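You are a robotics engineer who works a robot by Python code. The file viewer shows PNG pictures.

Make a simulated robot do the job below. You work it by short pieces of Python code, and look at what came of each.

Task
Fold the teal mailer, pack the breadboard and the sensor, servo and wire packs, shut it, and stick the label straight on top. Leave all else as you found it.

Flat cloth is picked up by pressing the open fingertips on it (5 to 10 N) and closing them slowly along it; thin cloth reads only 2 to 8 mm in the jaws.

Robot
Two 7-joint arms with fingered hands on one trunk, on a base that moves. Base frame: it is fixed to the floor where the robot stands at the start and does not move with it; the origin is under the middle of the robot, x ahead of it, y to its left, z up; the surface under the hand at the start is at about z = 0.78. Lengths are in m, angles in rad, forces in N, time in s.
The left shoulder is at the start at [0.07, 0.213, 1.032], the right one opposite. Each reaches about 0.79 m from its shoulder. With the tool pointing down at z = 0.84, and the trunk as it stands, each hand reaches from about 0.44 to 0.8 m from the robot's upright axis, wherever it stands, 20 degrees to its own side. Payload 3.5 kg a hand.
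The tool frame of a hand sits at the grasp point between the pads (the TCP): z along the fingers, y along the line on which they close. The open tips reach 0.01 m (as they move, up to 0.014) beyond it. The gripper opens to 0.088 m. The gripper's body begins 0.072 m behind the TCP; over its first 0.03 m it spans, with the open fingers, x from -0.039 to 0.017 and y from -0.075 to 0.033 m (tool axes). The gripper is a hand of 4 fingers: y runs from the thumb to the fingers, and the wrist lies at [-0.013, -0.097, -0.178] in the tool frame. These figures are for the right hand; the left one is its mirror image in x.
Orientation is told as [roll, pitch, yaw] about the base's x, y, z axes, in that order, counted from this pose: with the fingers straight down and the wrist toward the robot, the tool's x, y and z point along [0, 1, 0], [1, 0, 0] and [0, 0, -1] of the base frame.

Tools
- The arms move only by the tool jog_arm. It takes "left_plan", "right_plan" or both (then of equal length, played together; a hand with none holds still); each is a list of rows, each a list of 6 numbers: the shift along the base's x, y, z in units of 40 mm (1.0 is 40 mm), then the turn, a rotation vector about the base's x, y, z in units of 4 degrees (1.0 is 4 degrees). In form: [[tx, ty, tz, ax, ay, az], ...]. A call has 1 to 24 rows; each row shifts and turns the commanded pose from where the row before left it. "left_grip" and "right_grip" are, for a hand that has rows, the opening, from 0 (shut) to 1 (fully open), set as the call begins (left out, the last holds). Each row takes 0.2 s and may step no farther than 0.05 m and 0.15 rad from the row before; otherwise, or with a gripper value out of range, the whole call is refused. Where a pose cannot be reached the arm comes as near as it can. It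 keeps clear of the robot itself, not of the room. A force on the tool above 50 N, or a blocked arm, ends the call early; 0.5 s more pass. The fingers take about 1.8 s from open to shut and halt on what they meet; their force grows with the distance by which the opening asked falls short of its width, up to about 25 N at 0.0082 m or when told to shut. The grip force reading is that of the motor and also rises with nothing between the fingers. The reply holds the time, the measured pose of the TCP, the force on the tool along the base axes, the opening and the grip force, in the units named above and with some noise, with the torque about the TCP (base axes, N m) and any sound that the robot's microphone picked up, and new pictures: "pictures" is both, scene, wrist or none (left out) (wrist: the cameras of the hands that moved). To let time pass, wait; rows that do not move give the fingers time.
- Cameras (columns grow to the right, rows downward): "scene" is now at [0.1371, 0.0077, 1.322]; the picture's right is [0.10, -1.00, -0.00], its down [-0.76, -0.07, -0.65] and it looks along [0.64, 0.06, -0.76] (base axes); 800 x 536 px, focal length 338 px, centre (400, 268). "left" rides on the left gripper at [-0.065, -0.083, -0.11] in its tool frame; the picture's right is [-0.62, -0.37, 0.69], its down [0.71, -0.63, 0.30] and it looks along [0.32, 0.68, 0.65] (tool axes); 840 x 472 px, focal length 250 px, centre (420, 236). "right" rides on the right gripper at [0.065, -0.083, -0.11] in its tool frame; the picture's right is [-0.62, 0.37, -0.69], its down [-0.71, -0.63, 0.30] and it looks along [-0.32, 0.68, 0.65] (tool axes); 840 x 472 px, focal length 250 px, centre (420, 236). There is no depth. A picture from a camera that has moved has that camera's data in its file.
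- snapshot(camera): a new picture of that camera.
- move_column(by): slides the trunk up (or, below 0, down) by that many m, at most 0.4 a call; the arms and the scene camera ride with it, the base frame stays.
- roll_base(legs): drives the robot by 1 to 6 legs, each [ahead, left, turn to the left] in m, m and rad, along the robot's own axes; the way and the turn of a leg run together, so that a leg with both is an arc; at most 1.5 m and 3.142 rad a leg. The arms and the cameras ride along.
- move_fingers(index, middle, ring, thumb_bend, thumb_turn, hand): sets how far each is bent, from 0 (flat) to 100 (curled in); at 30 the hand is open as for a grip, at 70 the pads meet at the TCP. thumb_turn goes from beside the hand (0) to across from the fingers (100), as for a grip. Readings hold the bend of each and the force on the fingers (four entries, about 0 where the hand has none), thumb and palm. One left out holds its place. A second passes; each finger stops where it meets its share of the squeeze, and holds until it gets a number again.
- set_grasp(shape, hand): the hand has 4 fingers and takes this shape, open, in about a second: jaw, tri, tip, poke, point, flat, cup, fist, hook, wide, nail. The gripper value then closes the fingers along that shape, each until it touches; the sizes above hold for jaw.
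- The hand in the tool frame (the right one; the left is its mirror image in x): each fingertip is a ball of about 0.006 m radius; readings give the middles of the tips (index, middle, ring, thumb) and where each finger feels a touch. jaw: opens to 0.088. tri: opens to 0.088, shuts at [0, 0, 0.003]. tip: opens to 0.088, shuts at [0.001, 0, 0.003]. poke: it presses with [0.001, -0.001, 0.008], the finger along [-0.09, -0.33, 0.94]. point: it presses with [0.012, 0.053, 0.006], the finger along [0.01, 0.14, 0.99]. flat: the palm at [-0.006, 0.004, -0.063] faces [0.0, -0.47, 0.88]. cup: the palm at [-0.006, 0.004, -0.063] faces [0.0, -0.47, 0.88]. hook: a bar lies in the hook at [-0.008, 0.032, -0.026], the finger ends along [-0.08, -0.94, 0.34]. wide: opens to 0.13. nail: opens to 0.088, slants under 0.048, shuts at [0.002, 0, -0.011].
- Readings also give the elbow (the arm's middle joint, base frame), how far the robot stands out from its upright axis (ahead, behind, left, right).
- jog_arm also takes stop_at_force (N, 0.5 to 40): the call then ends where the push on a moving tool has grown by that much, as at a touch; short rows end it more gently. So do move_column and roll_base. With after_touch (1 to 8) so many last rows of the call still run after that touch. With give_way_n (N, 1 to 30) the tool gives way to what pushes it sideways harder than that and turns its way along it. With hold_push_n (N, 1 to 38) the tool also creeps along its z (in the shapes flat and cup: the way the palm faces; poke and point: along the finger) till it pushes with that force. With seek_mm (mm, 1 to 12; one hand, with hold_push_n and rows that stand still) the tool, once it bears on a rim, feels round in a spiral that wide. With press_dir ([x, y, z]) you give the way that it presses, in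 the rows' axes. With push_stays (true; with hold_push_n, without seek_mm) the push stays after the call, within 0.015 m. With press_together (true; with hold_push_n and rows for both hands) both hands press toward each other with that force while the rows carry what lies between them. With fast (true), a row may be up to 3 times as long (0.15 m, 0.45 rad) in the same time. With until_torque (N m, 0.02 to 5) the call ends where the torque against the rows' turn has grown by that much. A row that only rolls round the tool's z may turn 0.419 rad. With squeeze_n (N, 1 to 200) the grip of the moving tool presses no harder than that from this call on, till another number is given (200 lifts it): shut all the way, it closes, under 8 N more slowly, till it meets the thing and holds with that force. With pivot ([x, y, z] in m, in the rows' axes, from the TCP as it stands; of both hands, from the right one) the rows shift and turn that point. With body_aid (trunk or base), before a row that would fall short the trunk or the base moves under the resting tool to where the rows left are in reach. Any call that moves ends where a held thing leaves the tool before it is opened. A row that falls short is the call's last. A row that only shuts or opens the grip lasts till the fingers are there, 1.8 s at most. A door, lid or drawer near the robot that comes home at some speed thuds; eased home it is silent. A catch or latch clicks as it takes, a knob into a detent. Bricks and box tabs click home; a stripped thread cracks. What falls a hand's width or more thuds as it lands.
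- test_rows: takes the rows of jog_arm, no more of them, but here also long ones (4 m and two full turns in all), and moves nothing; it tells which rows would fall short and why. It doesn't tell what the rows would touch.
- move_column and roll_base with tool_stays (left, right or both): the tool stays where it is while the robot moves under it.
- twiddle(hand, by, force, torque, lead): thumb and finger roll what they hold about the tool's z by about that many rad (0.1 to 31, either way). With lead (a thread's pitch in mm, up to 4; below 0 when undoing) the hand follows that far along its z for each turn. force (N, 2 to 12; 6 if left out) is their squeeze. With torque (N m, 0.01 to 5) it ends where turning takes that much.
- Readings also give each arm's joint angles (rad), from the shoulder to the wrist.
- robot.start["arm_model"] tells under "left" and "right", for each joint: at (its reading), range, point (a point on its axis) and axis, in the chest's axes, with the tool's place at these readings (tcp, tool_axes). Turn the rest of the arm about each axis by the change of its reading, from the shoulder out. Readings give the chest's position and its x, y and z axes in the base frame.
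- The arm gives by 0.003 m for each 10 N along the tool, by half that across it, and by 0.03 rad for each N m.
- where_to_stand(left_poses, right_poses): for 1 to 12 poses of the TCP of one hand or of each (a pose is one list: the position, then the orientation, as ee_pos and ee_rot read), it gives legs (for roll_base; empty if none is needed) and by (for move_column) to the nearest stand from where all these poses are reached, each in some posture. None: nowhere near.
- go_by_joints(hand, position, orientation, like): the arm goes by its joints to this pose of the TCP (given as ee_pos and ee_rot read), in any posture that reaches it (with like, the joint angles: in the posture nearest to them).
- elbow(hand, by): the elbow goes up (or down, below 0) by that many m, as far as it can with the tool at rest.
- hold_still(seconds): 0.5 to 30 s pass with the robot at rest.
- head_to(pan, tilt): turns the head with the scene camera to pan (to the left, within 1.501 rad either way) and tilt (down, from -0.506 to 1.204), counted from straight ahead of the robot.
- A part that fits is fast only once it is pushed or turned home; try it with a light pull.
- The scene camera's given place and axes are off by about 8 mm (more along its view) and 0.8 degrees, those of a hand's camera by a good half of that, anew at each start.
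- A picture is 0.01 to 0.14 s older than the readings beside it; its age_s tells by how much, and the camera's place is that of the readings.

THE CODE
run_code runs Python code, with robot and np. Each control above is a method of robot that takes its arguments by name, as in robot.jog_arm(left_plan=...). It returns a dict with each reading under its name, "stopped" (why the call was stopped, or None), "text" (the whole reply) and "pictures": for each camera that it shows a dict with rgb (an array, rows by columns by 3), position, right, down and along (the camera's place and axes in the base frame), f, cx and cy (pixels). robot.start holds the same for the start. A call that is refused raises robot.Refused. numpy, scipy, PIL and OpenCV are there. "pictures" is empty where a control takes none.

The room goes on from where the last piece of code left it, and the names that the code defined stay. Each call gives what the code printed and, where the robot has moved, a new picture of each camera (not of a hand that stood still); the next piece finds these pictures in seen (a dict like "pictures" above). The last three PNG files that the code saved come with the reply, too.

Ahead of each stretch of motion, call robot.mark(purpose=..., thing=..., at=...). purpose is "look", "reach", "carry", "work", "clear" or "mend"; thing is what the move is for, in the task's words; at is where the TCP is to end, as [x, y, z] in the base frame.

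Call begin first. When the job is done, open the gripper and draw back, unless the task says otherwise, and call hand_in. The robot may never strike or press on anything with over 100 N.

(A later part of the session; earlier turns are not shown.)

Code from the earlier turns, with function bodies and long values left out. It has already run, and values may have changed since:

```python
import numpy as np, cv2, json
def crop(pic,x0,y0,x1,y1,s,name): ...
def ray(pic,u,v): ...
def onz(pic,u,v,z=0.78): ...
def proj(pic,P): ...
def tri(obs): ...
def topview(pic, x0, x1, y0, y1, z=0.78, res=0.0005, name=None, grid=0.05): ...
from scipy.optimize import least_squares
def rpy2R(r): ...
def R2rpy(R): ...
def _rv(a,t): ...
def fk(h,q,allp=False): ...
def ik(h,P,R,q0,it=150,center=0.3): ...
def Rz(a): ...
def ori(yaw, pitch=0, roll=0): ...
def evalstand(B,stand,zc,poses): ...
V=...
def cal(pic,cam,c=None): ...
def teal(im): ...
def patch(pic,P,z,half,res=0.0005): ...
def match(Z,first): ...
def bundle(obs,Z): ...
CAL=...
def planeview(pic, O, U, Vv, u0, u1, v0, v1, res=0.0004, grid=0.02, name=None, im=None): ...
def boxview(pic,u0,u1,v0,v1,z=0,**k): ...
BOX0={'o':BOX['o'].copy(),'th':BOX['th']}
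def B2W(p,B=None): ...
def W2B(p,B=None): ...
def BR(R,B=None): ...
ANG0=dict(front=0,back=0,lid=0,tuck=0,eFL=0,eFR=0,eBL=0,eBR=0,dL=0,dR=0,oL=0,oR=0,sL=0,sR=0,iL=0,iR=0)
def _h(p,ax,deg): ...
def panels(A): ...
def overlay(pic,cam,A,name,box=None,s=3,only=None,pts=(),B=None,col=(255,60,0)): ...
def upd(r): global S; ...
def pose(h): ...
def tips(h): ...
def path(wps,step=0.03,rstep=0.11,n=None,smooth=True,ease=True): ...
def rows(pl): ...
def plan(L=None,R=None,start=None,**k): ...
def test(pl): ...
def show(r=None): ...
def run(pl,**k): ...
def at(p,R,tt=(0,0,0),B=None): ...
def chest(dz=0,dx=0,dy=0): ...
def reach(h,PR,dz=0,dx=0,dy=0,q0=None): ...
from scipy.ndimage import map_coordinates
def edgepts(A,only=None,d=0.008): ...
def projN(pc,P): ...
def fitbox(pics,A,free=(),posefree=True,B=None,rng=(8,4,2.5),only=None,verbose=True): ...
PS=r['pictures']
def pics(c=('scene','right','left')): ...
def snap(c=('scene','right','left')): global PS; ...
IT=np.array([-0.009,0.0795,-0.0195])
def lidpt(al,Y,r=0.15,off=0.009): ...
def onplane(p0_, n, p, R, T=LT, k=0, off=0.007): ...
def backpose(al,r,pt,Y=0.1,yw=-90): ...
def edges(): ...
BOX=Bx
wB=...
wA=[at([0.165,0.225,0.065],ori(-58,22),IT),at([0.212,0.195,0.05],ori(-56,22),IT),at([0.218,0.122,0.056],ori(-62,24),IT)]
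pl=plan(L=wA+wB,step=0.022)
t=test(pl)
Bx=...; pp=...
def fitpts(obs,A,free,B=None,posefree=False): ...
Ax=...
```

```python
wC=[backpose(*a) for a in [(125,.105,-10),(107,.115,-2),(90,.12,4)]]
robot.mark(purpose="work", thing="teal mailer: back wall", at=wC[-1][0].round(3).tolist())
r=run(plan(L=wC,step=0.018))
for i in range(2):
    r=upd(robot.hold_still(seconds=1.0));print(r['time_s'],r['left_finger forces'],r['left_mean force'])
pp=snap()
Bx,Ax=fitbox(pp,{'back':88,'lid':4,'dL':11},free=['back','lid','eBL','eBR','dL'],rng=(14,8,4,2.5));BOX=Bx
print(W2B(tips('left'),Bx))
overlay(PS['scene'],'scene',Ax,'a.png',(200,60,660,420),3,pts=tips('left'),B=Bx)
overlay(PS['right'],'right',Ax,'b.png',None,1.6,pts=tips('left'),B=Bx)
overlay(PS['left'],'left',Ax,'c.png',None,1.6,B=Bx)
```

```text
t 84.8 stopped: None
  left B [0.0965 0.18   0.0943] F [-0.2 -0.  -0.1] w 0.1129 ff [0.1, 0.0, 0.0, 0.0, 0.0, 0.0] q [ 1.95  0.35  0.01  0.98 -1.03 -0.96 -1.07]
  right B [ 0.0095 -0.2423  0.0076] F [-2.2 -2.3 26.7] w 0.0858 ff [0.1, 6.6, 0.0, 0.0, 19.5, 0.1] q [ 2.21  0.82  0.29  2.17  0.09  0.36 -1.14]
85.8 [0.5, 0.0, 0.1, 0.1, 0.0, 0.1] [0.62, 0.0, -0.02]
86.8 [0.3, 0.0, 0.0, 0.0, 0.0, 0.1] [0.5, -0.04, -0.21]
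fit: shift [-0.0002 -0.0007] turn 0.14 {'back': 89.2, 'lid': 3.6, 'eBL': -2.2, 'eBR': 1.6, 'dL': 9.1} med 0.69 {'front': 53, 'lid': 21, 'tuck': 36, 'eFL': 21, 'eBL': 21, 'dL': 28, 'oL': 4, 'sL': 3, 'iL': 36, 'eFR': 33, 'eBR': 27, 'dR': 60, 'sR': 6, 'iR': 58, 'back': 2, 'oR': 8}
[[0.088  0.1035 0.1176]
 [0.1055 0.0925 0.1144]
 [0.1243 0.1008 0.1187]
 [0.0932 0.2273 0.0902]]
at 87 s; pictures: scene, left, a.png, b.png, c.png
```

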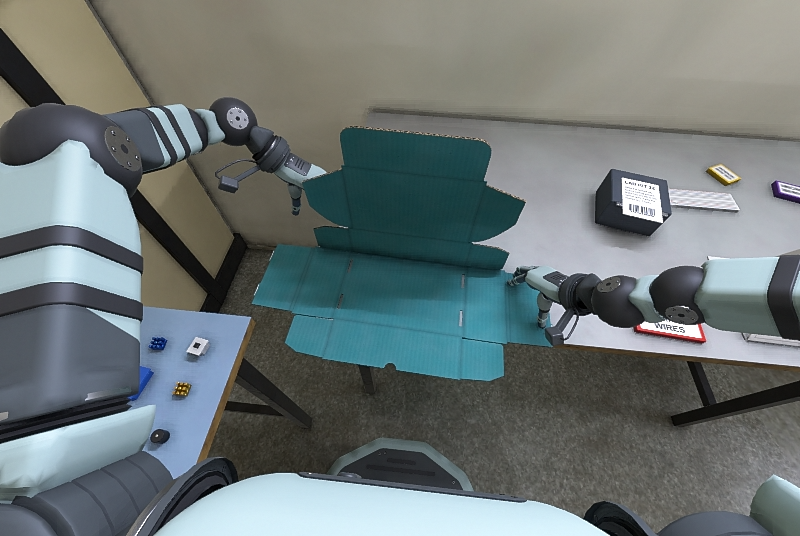

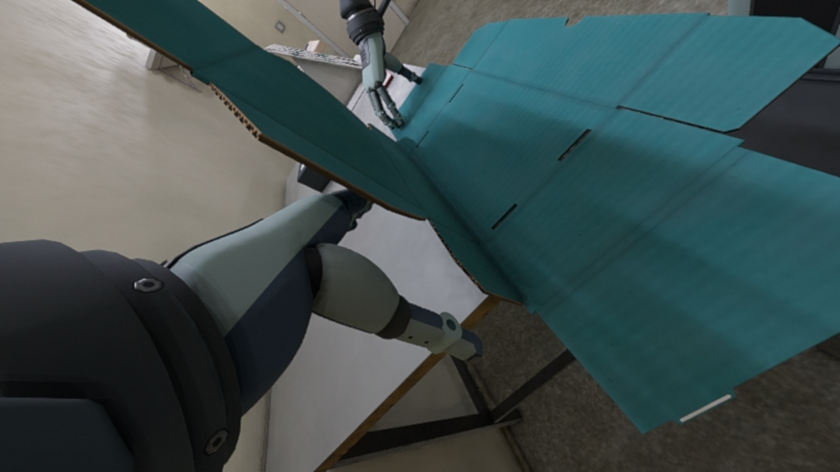

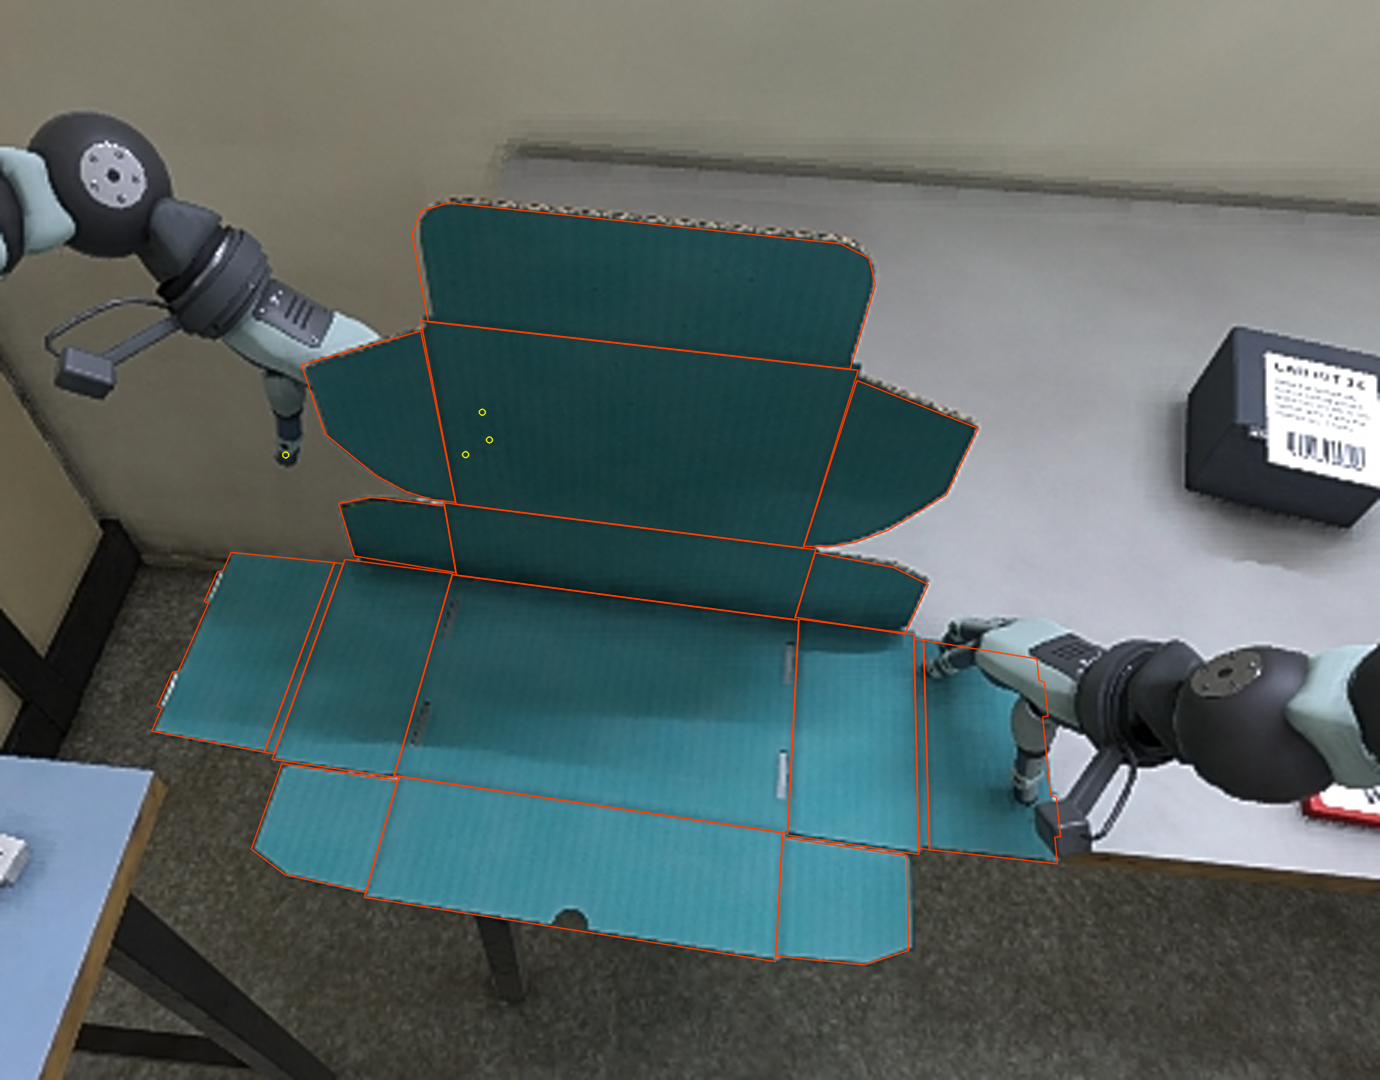

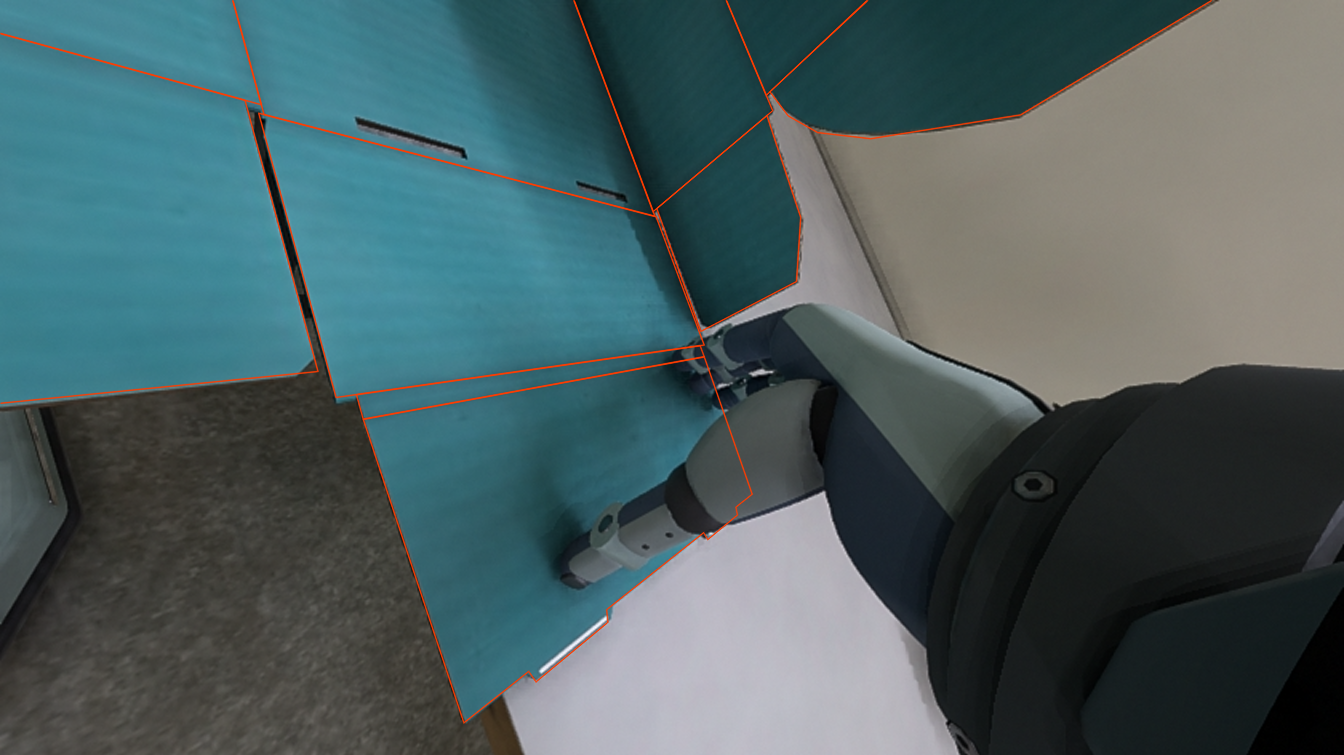

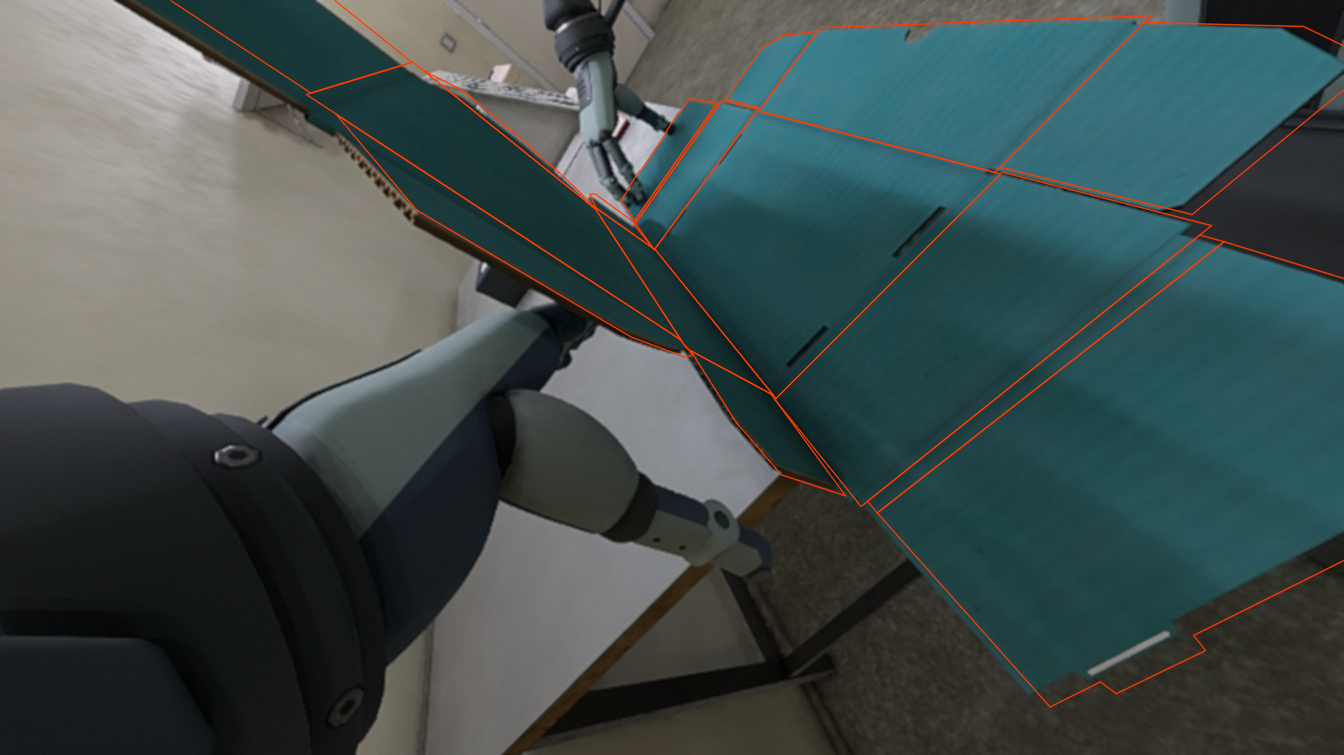

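```python
wB=[backpose(*a) for a in [(107,.118,-2),(125,.112,-10),(142,.10,-16),(156,.092,-20),(168,.09,-23)]]
robot.mark(purpose="work", thing="teal mailer: back wall", at=wB[-1][0].round(3).tolist())
pl=plan(L=wB,step=0.012);t=test(pl)
r=run(pl)
for i in range(2):
    r=upd(robot.hold_still(seconds=1.5));print(r['time_s'],r['left_finger forces'],r['left_mean force'])
pp=snap()
print(W2B(tips('left')))
overlay(PS['scene'],'scene',{'back':166,'lid':6,'dL':10},'a.png',(200,160,660,460),3,pts=tips('left'),only=['lid','tuck','dL','dR','eBR','eBL'])
overlay(PS['right'],'right',{'back':166,'lid':6,'dL':10},'b.png',None,1.6,only=['lid','tuck','dL','dR','eBR','eBL'])
```

```text
12 rows: every row is in reach
left fingertips at the last pose, as now bent (base frame): [[0.529, 0.481, 0.811], [0.546, 0.472, 0.804], [0.566, 0.475, 0.811], [0.548, 0.604, 0.841]]
t 89.7 stopped: None
  left B [0.0047 0.1805 0.0526] F [ 4.5  8.8 27. ] w 0.118 ff [13.4, 13.4, 0.0, 0.1, 0.1, 0.0] q [ 2.23 -0.14 -0.43  1.72 -0.85 -0.45 -1.35]
  right B [ 0.0089 -0.2422  0.0074] F [ 0.2 -1.7 23.6] w 0.08 ff [0.0, 5.7, 0.0, 0.1, 18.2, 0.1] q [ 2.21  0.8   0.3   2.16  0.11  0.35 -1.12]
91.3 [8.2, 11.8, 0.0, 0.1, 0.0, 0.0] [3.05, 6.21, 22.29]
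92.9 [6.7, 10.6, 0.1, 0.0, 0.1, 0.0] [2.19, 3.85, 18.35]
[[-0.0062  0.093   0.041 ]
 [ 0.0212  0.0826  0.0381]
 [ 0.034   0.0962  0.0385]
 [ 0.0009  0.223   0.063 ]]
at 94 s; pictures: scene, right, left, a.png, b.png
```

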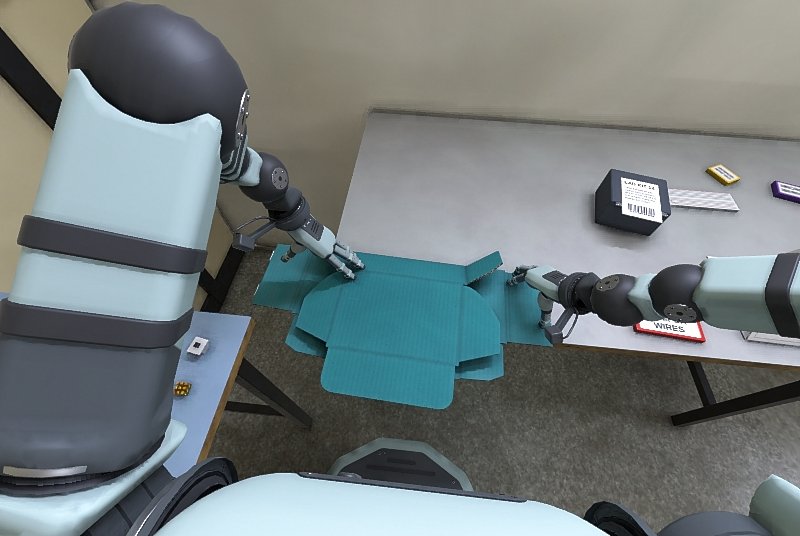

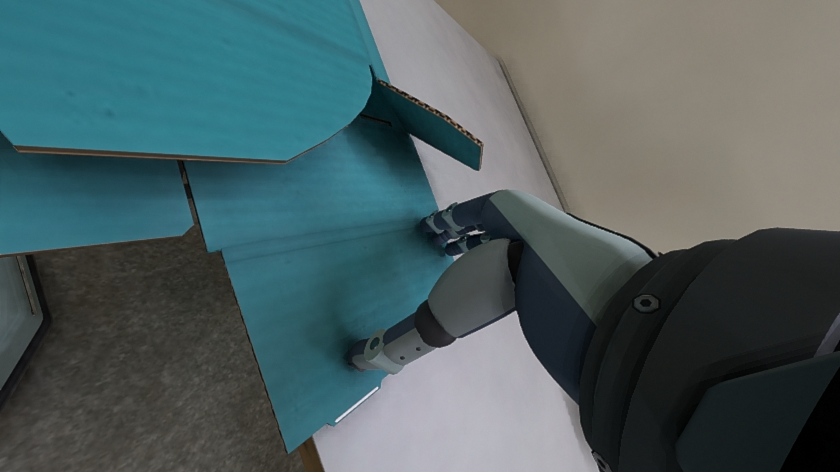

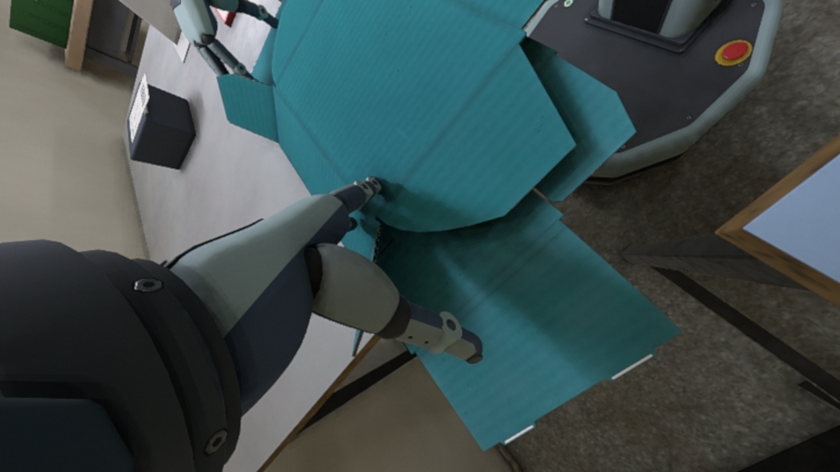

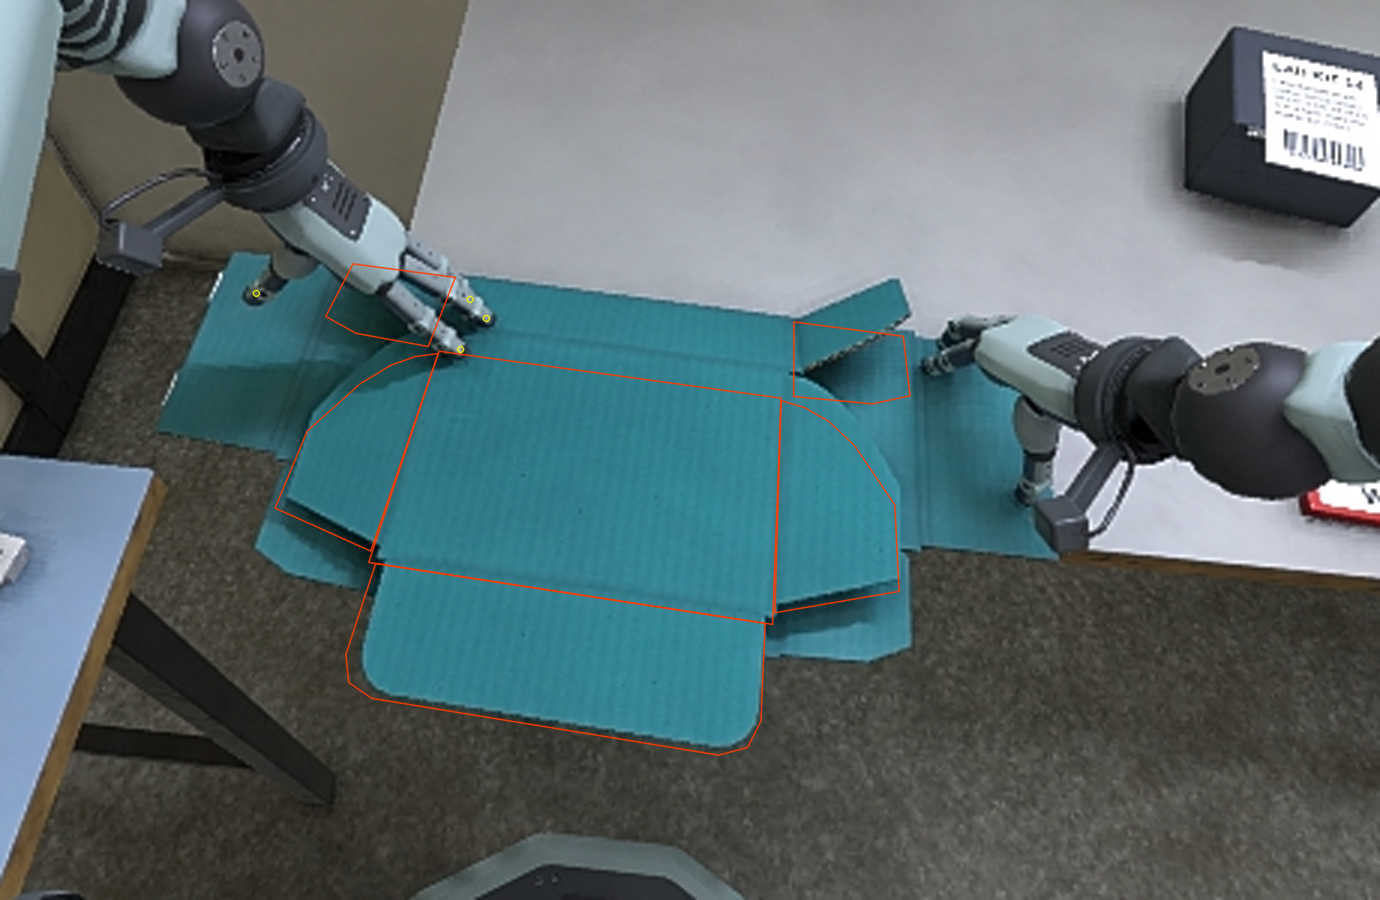

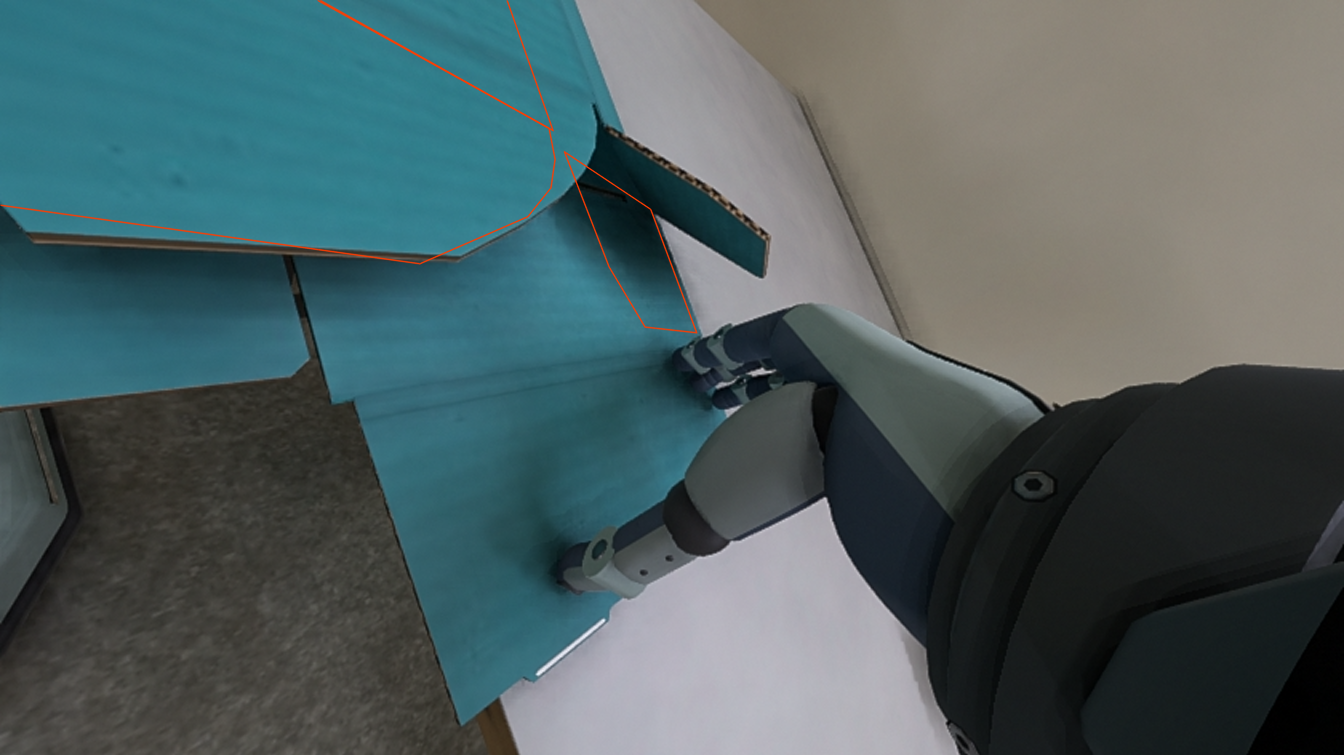

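```python
wC=[backpose(*a) for a in [(145,.10,-18),(125,.108,-10),(107,.115,-2),(92,.12,4),(80,.125,6)]]
robot.mark(purpose="clear", thing="teal mailer: back wall", at=wC[-1][0].round(3).tolist())
r=run(plan(L=wC,step=0.016))
r=upd(robot.hold_still(seconds=2.0));print(r['time_s'],r['left_finger forces'],r['left_mean force'])
pp=snap()
Bx,Ax=fitbox(pp,{'back':82,'lid':10,'dL':11,'eBL':-10,'eBR':-10},free=['back','lid','eBL','eBR','dL'],rng=(20,14,8,4,2.5));BOX=Bx
print(W2B(tips('left'),Bx))
overlay(PS['scene'],'scene',Ax,'a.png',(200,60,660,420),3,pts=tips('left'),B=Bx)
overlay(PS['right'],'right',Ax,'b.png',None,1.6,pts=tips('left'),B=Bx)
overlay(PS['left'],'left',Ax,'c.png',None,1.6,B=Bx)
```

```text
t 96.5 stopped: None
  left B [0.1134 0.1769 0.0881] F [-0.2  0.1 -0.8] w 0.1137 ff [0.0, 0.1, 0.1, 0.0, 0.1, 0.0] q [ 1.83  0.37  0.17  0.8  -0.99 -1.1  -1.03]
  right B [ 0.0111 -0.2414  0.0081] F [-1.  -0.2 24.4] w 0.08 ff [0.0, 9.1, 0.0, 0.0, 15.3, 0.0] q [ 2.21  0.81  0.3   2.17  0.09  0.36 -1.13]
98.6 [0.0, 0.0, 0.1, 0.0, 0.0, 0.0] [-0.16, 0.02, 0.01]
fit: shift [ 0.0003 -0.0009] turn -0.16 {'back': 93.8, 'lid': 8.8, 'eBL': -14.0, 'eBR': -16.9, 'dL': 74.8} med 0.49 {'front': 28, 'lid': 56, 'tuck': 27, 'eFL': 16, 'eBL': 27, 'dL': 16, 'oL': 14, 'sL': 3, 'iL': 46, 'eFR': 35, 'eBR': 46, 'dR': 16, 'oR': 18, 'sR': 6, 'iR': 27, 'back': 16}
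[[0.1019 0.0987 0.1148]
 [0.1207 0.0901 0.1088]
 [0.1397 0.0969 0.1124]
 [0.1094 0.2236 0.0838]]
at 99 s; pictures: scene, left, a.png, b.png, c.png
```

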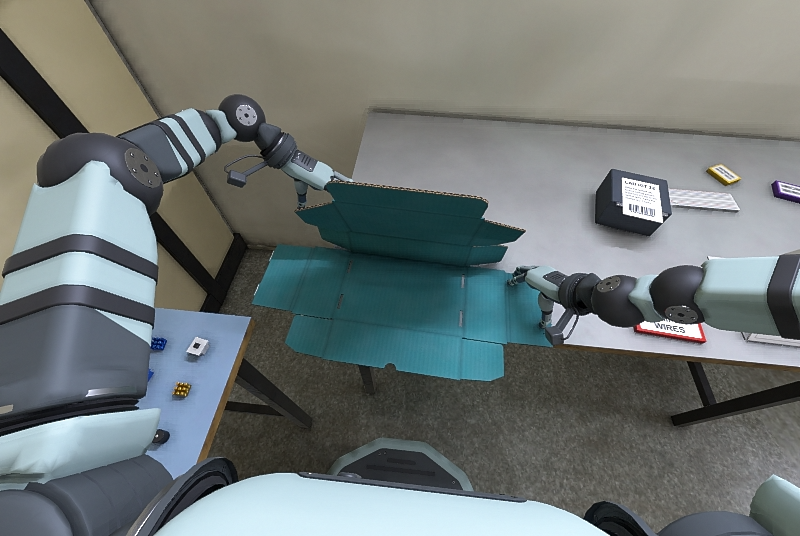

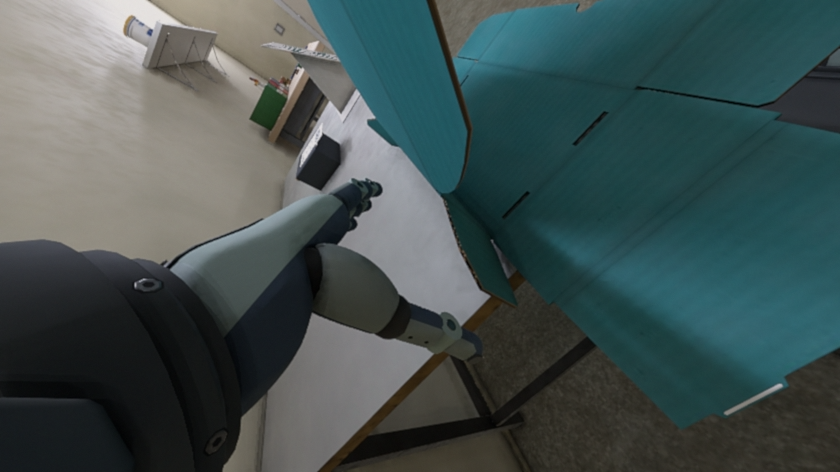

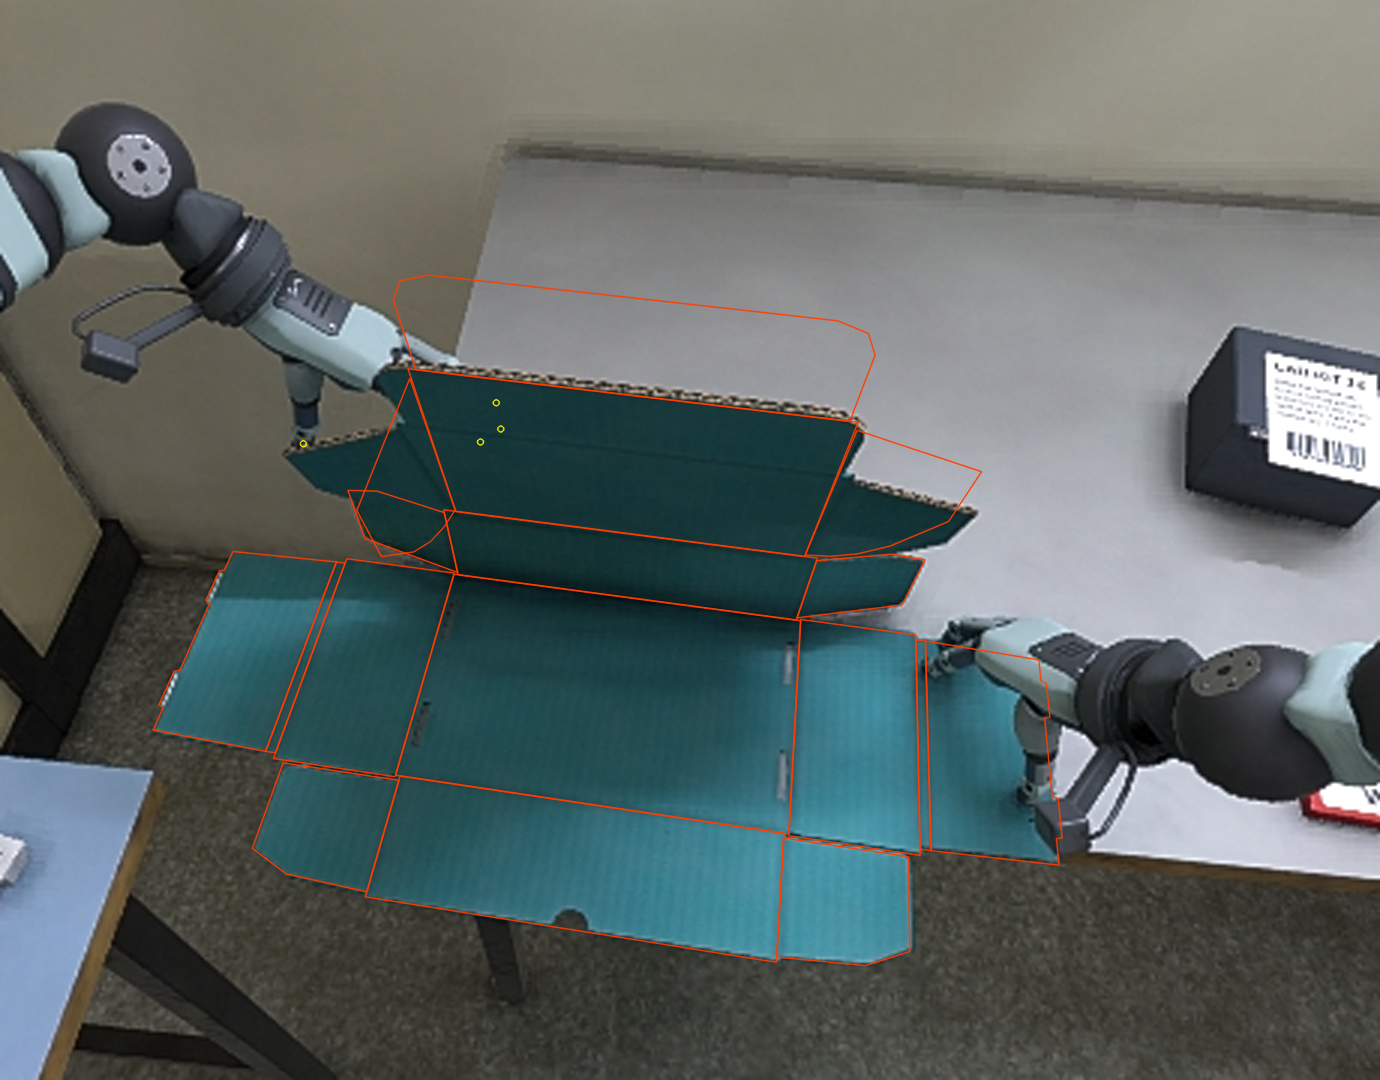

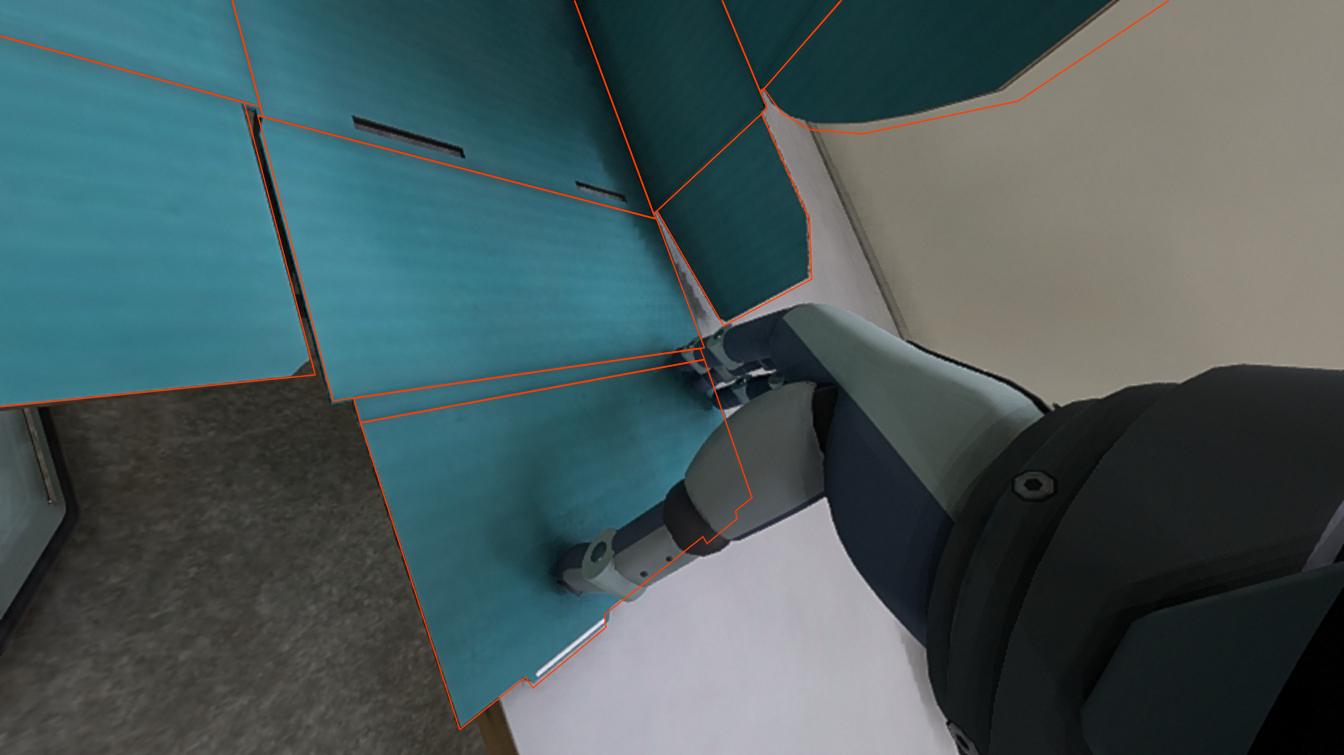

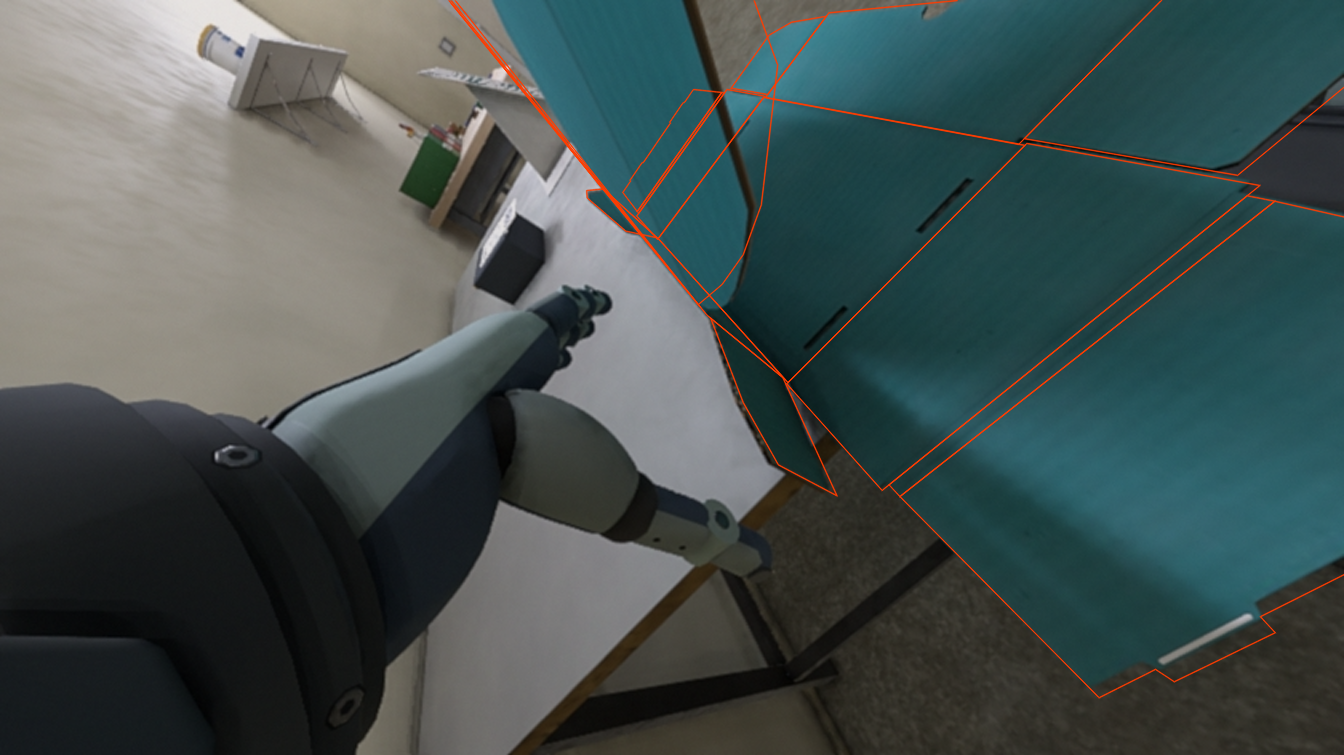

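```python
Bx,Ax=fitbox(pp,{**Ax,'lid':21,'dL':10},free=['back','lid','eBL','eBR','dL','dR','tuck'],rng=(6,4,2.5));BOX=Bx
def edgeobs(pic,cam,A,B,rg,only=None):
    ep=edgepts(A,only,0.006);Pn=panels(A)[0];pc=cal(pic,cam);T=teal(cv2.GaussianBlur(pic['rgb'],(0,0),0.6))
    a=np.array([Pn[n][i] for n,i,t in ep]);b=np.array([Pn[n][(i+1)%len(Pn[n])] for n,i,t in ep]);t=np.array([e[2] for e in ep])[:,None]
    P=B2W(a+(b-a)*t,B);P2=B2W(a+(b-a)*(t+.01),B)
    u=projN(pc,P);dv=projN(pc,P2)-u;dv/=np.linalg.norm(dv,axis=1,keepdims=True)+1e-12;nn=np.c_[-dv[:,1],dv[:,0]]
    s=np.arange(-rg-2,rg+2.01,0.25);q=u[:,None,:]+nn[:,None,:]*s[None,:,None]
    H,W=T.shape;ok=(u[:,0]>12)&(u[:,0]<W-12)&(u[:,1]>12)&(u[:,1]<H-12)&((P-pc['position'])@pc['along']>0.02)
    pr=map_coordinates(T,[q[...,1]-.5,q[...,0]-.5],order=1,mode='nearest')
    lo=np.minimum(pr[:,:4].mean(1),pr[:,-4:].mean(1));hi=np.maximum(pr[:,:4].mean(1),pr[:,-4:].mean(1))
    ok&=(hi>0.36)&(lo<0.1);k=np.abs(np.gradient(pr,axis=1)).argmax(1);ok&=np.abs(s[k])<=rg
    return P[ok],(u+nn*s[k][:,None])[ok],nn[ok]
def recal(cam,data,rng=(16,8,4)):
    for rg in rng:
        ob=[(p,)+edgeobs(p,cam,A,B,rg if near else 4,only) for p,A,B,only,near in data]
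        f=lambda c: np.r_[np.concatenate([((projN(cal(p,cam,c),P)-e)*nn).sum(1) for p,P,e,nn in ob]),c[:3]/0.006,c[3:]/0.01]
        s=least_squares(f,CAL[cam],loss='cauchy',f_scale=1.0,x_scale=1e-3);CAL[cam]=s.x
    print(cam,CAL[cam],np.median(np.abs(s.fun)),[len(o[1]) for o in ob])
print(CAL)
flat=['base','front','eFL','eFR','oL','sL','iL','oR','sR','iR']
DL=[(p,{},BOX0,None,False) for c,p in V if c=='left']+[(PS['left'],Ax,dict(BOX),flat,True)]
recal('left',DL)
overlay(PS['scene'],'scene',Ax,'a.png',(200,60,660,420),3,pts=tips('left'))
overlay(PS['left'],'left',Ax,'c.png',None,1.6,pts=tips('left'))
```

```text
fit: shift [-0.0004  0.0002] turn 0.1 {'back': 93.3, 'lid': 17.5, 'eBL': -14.3, 'eBR': -16.8, 'dL': 14.2, 'dR': 2.2, 'tuck': 9.9} med 0.42 {'front': 28, 'lid': 35, 'tuck': 34, 'eFL': 16, 'eBL': 25, 'dL': 13, 'oL': 16, 'sL': 4, 'iL': 44, 'eFR': 35, 'eBR': 46, 'dR': 45, 'oR': 17, 'sR': 6, 'iR': 27, 'back': 16}
{'scene': array([-0.0022,  0.0045,  0.0025, -0.0079,  0.0104, -0.0049]), 'left': array([-0.0016,  0.0007, -0.004 ,  0.0007,  0.0106, -0.0019]), 'right': array([ 0.0017,  0.0034, -0.0083,  0.003 ,  0.0007, -0.0065])}
left [ 0.0022  0.0028 -0.0071  0.0049  0.0002 -0.0038] 0.5031940324551831 [206, 271, 226, 77]
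at 99 s; pictures: a.png, c.png
```

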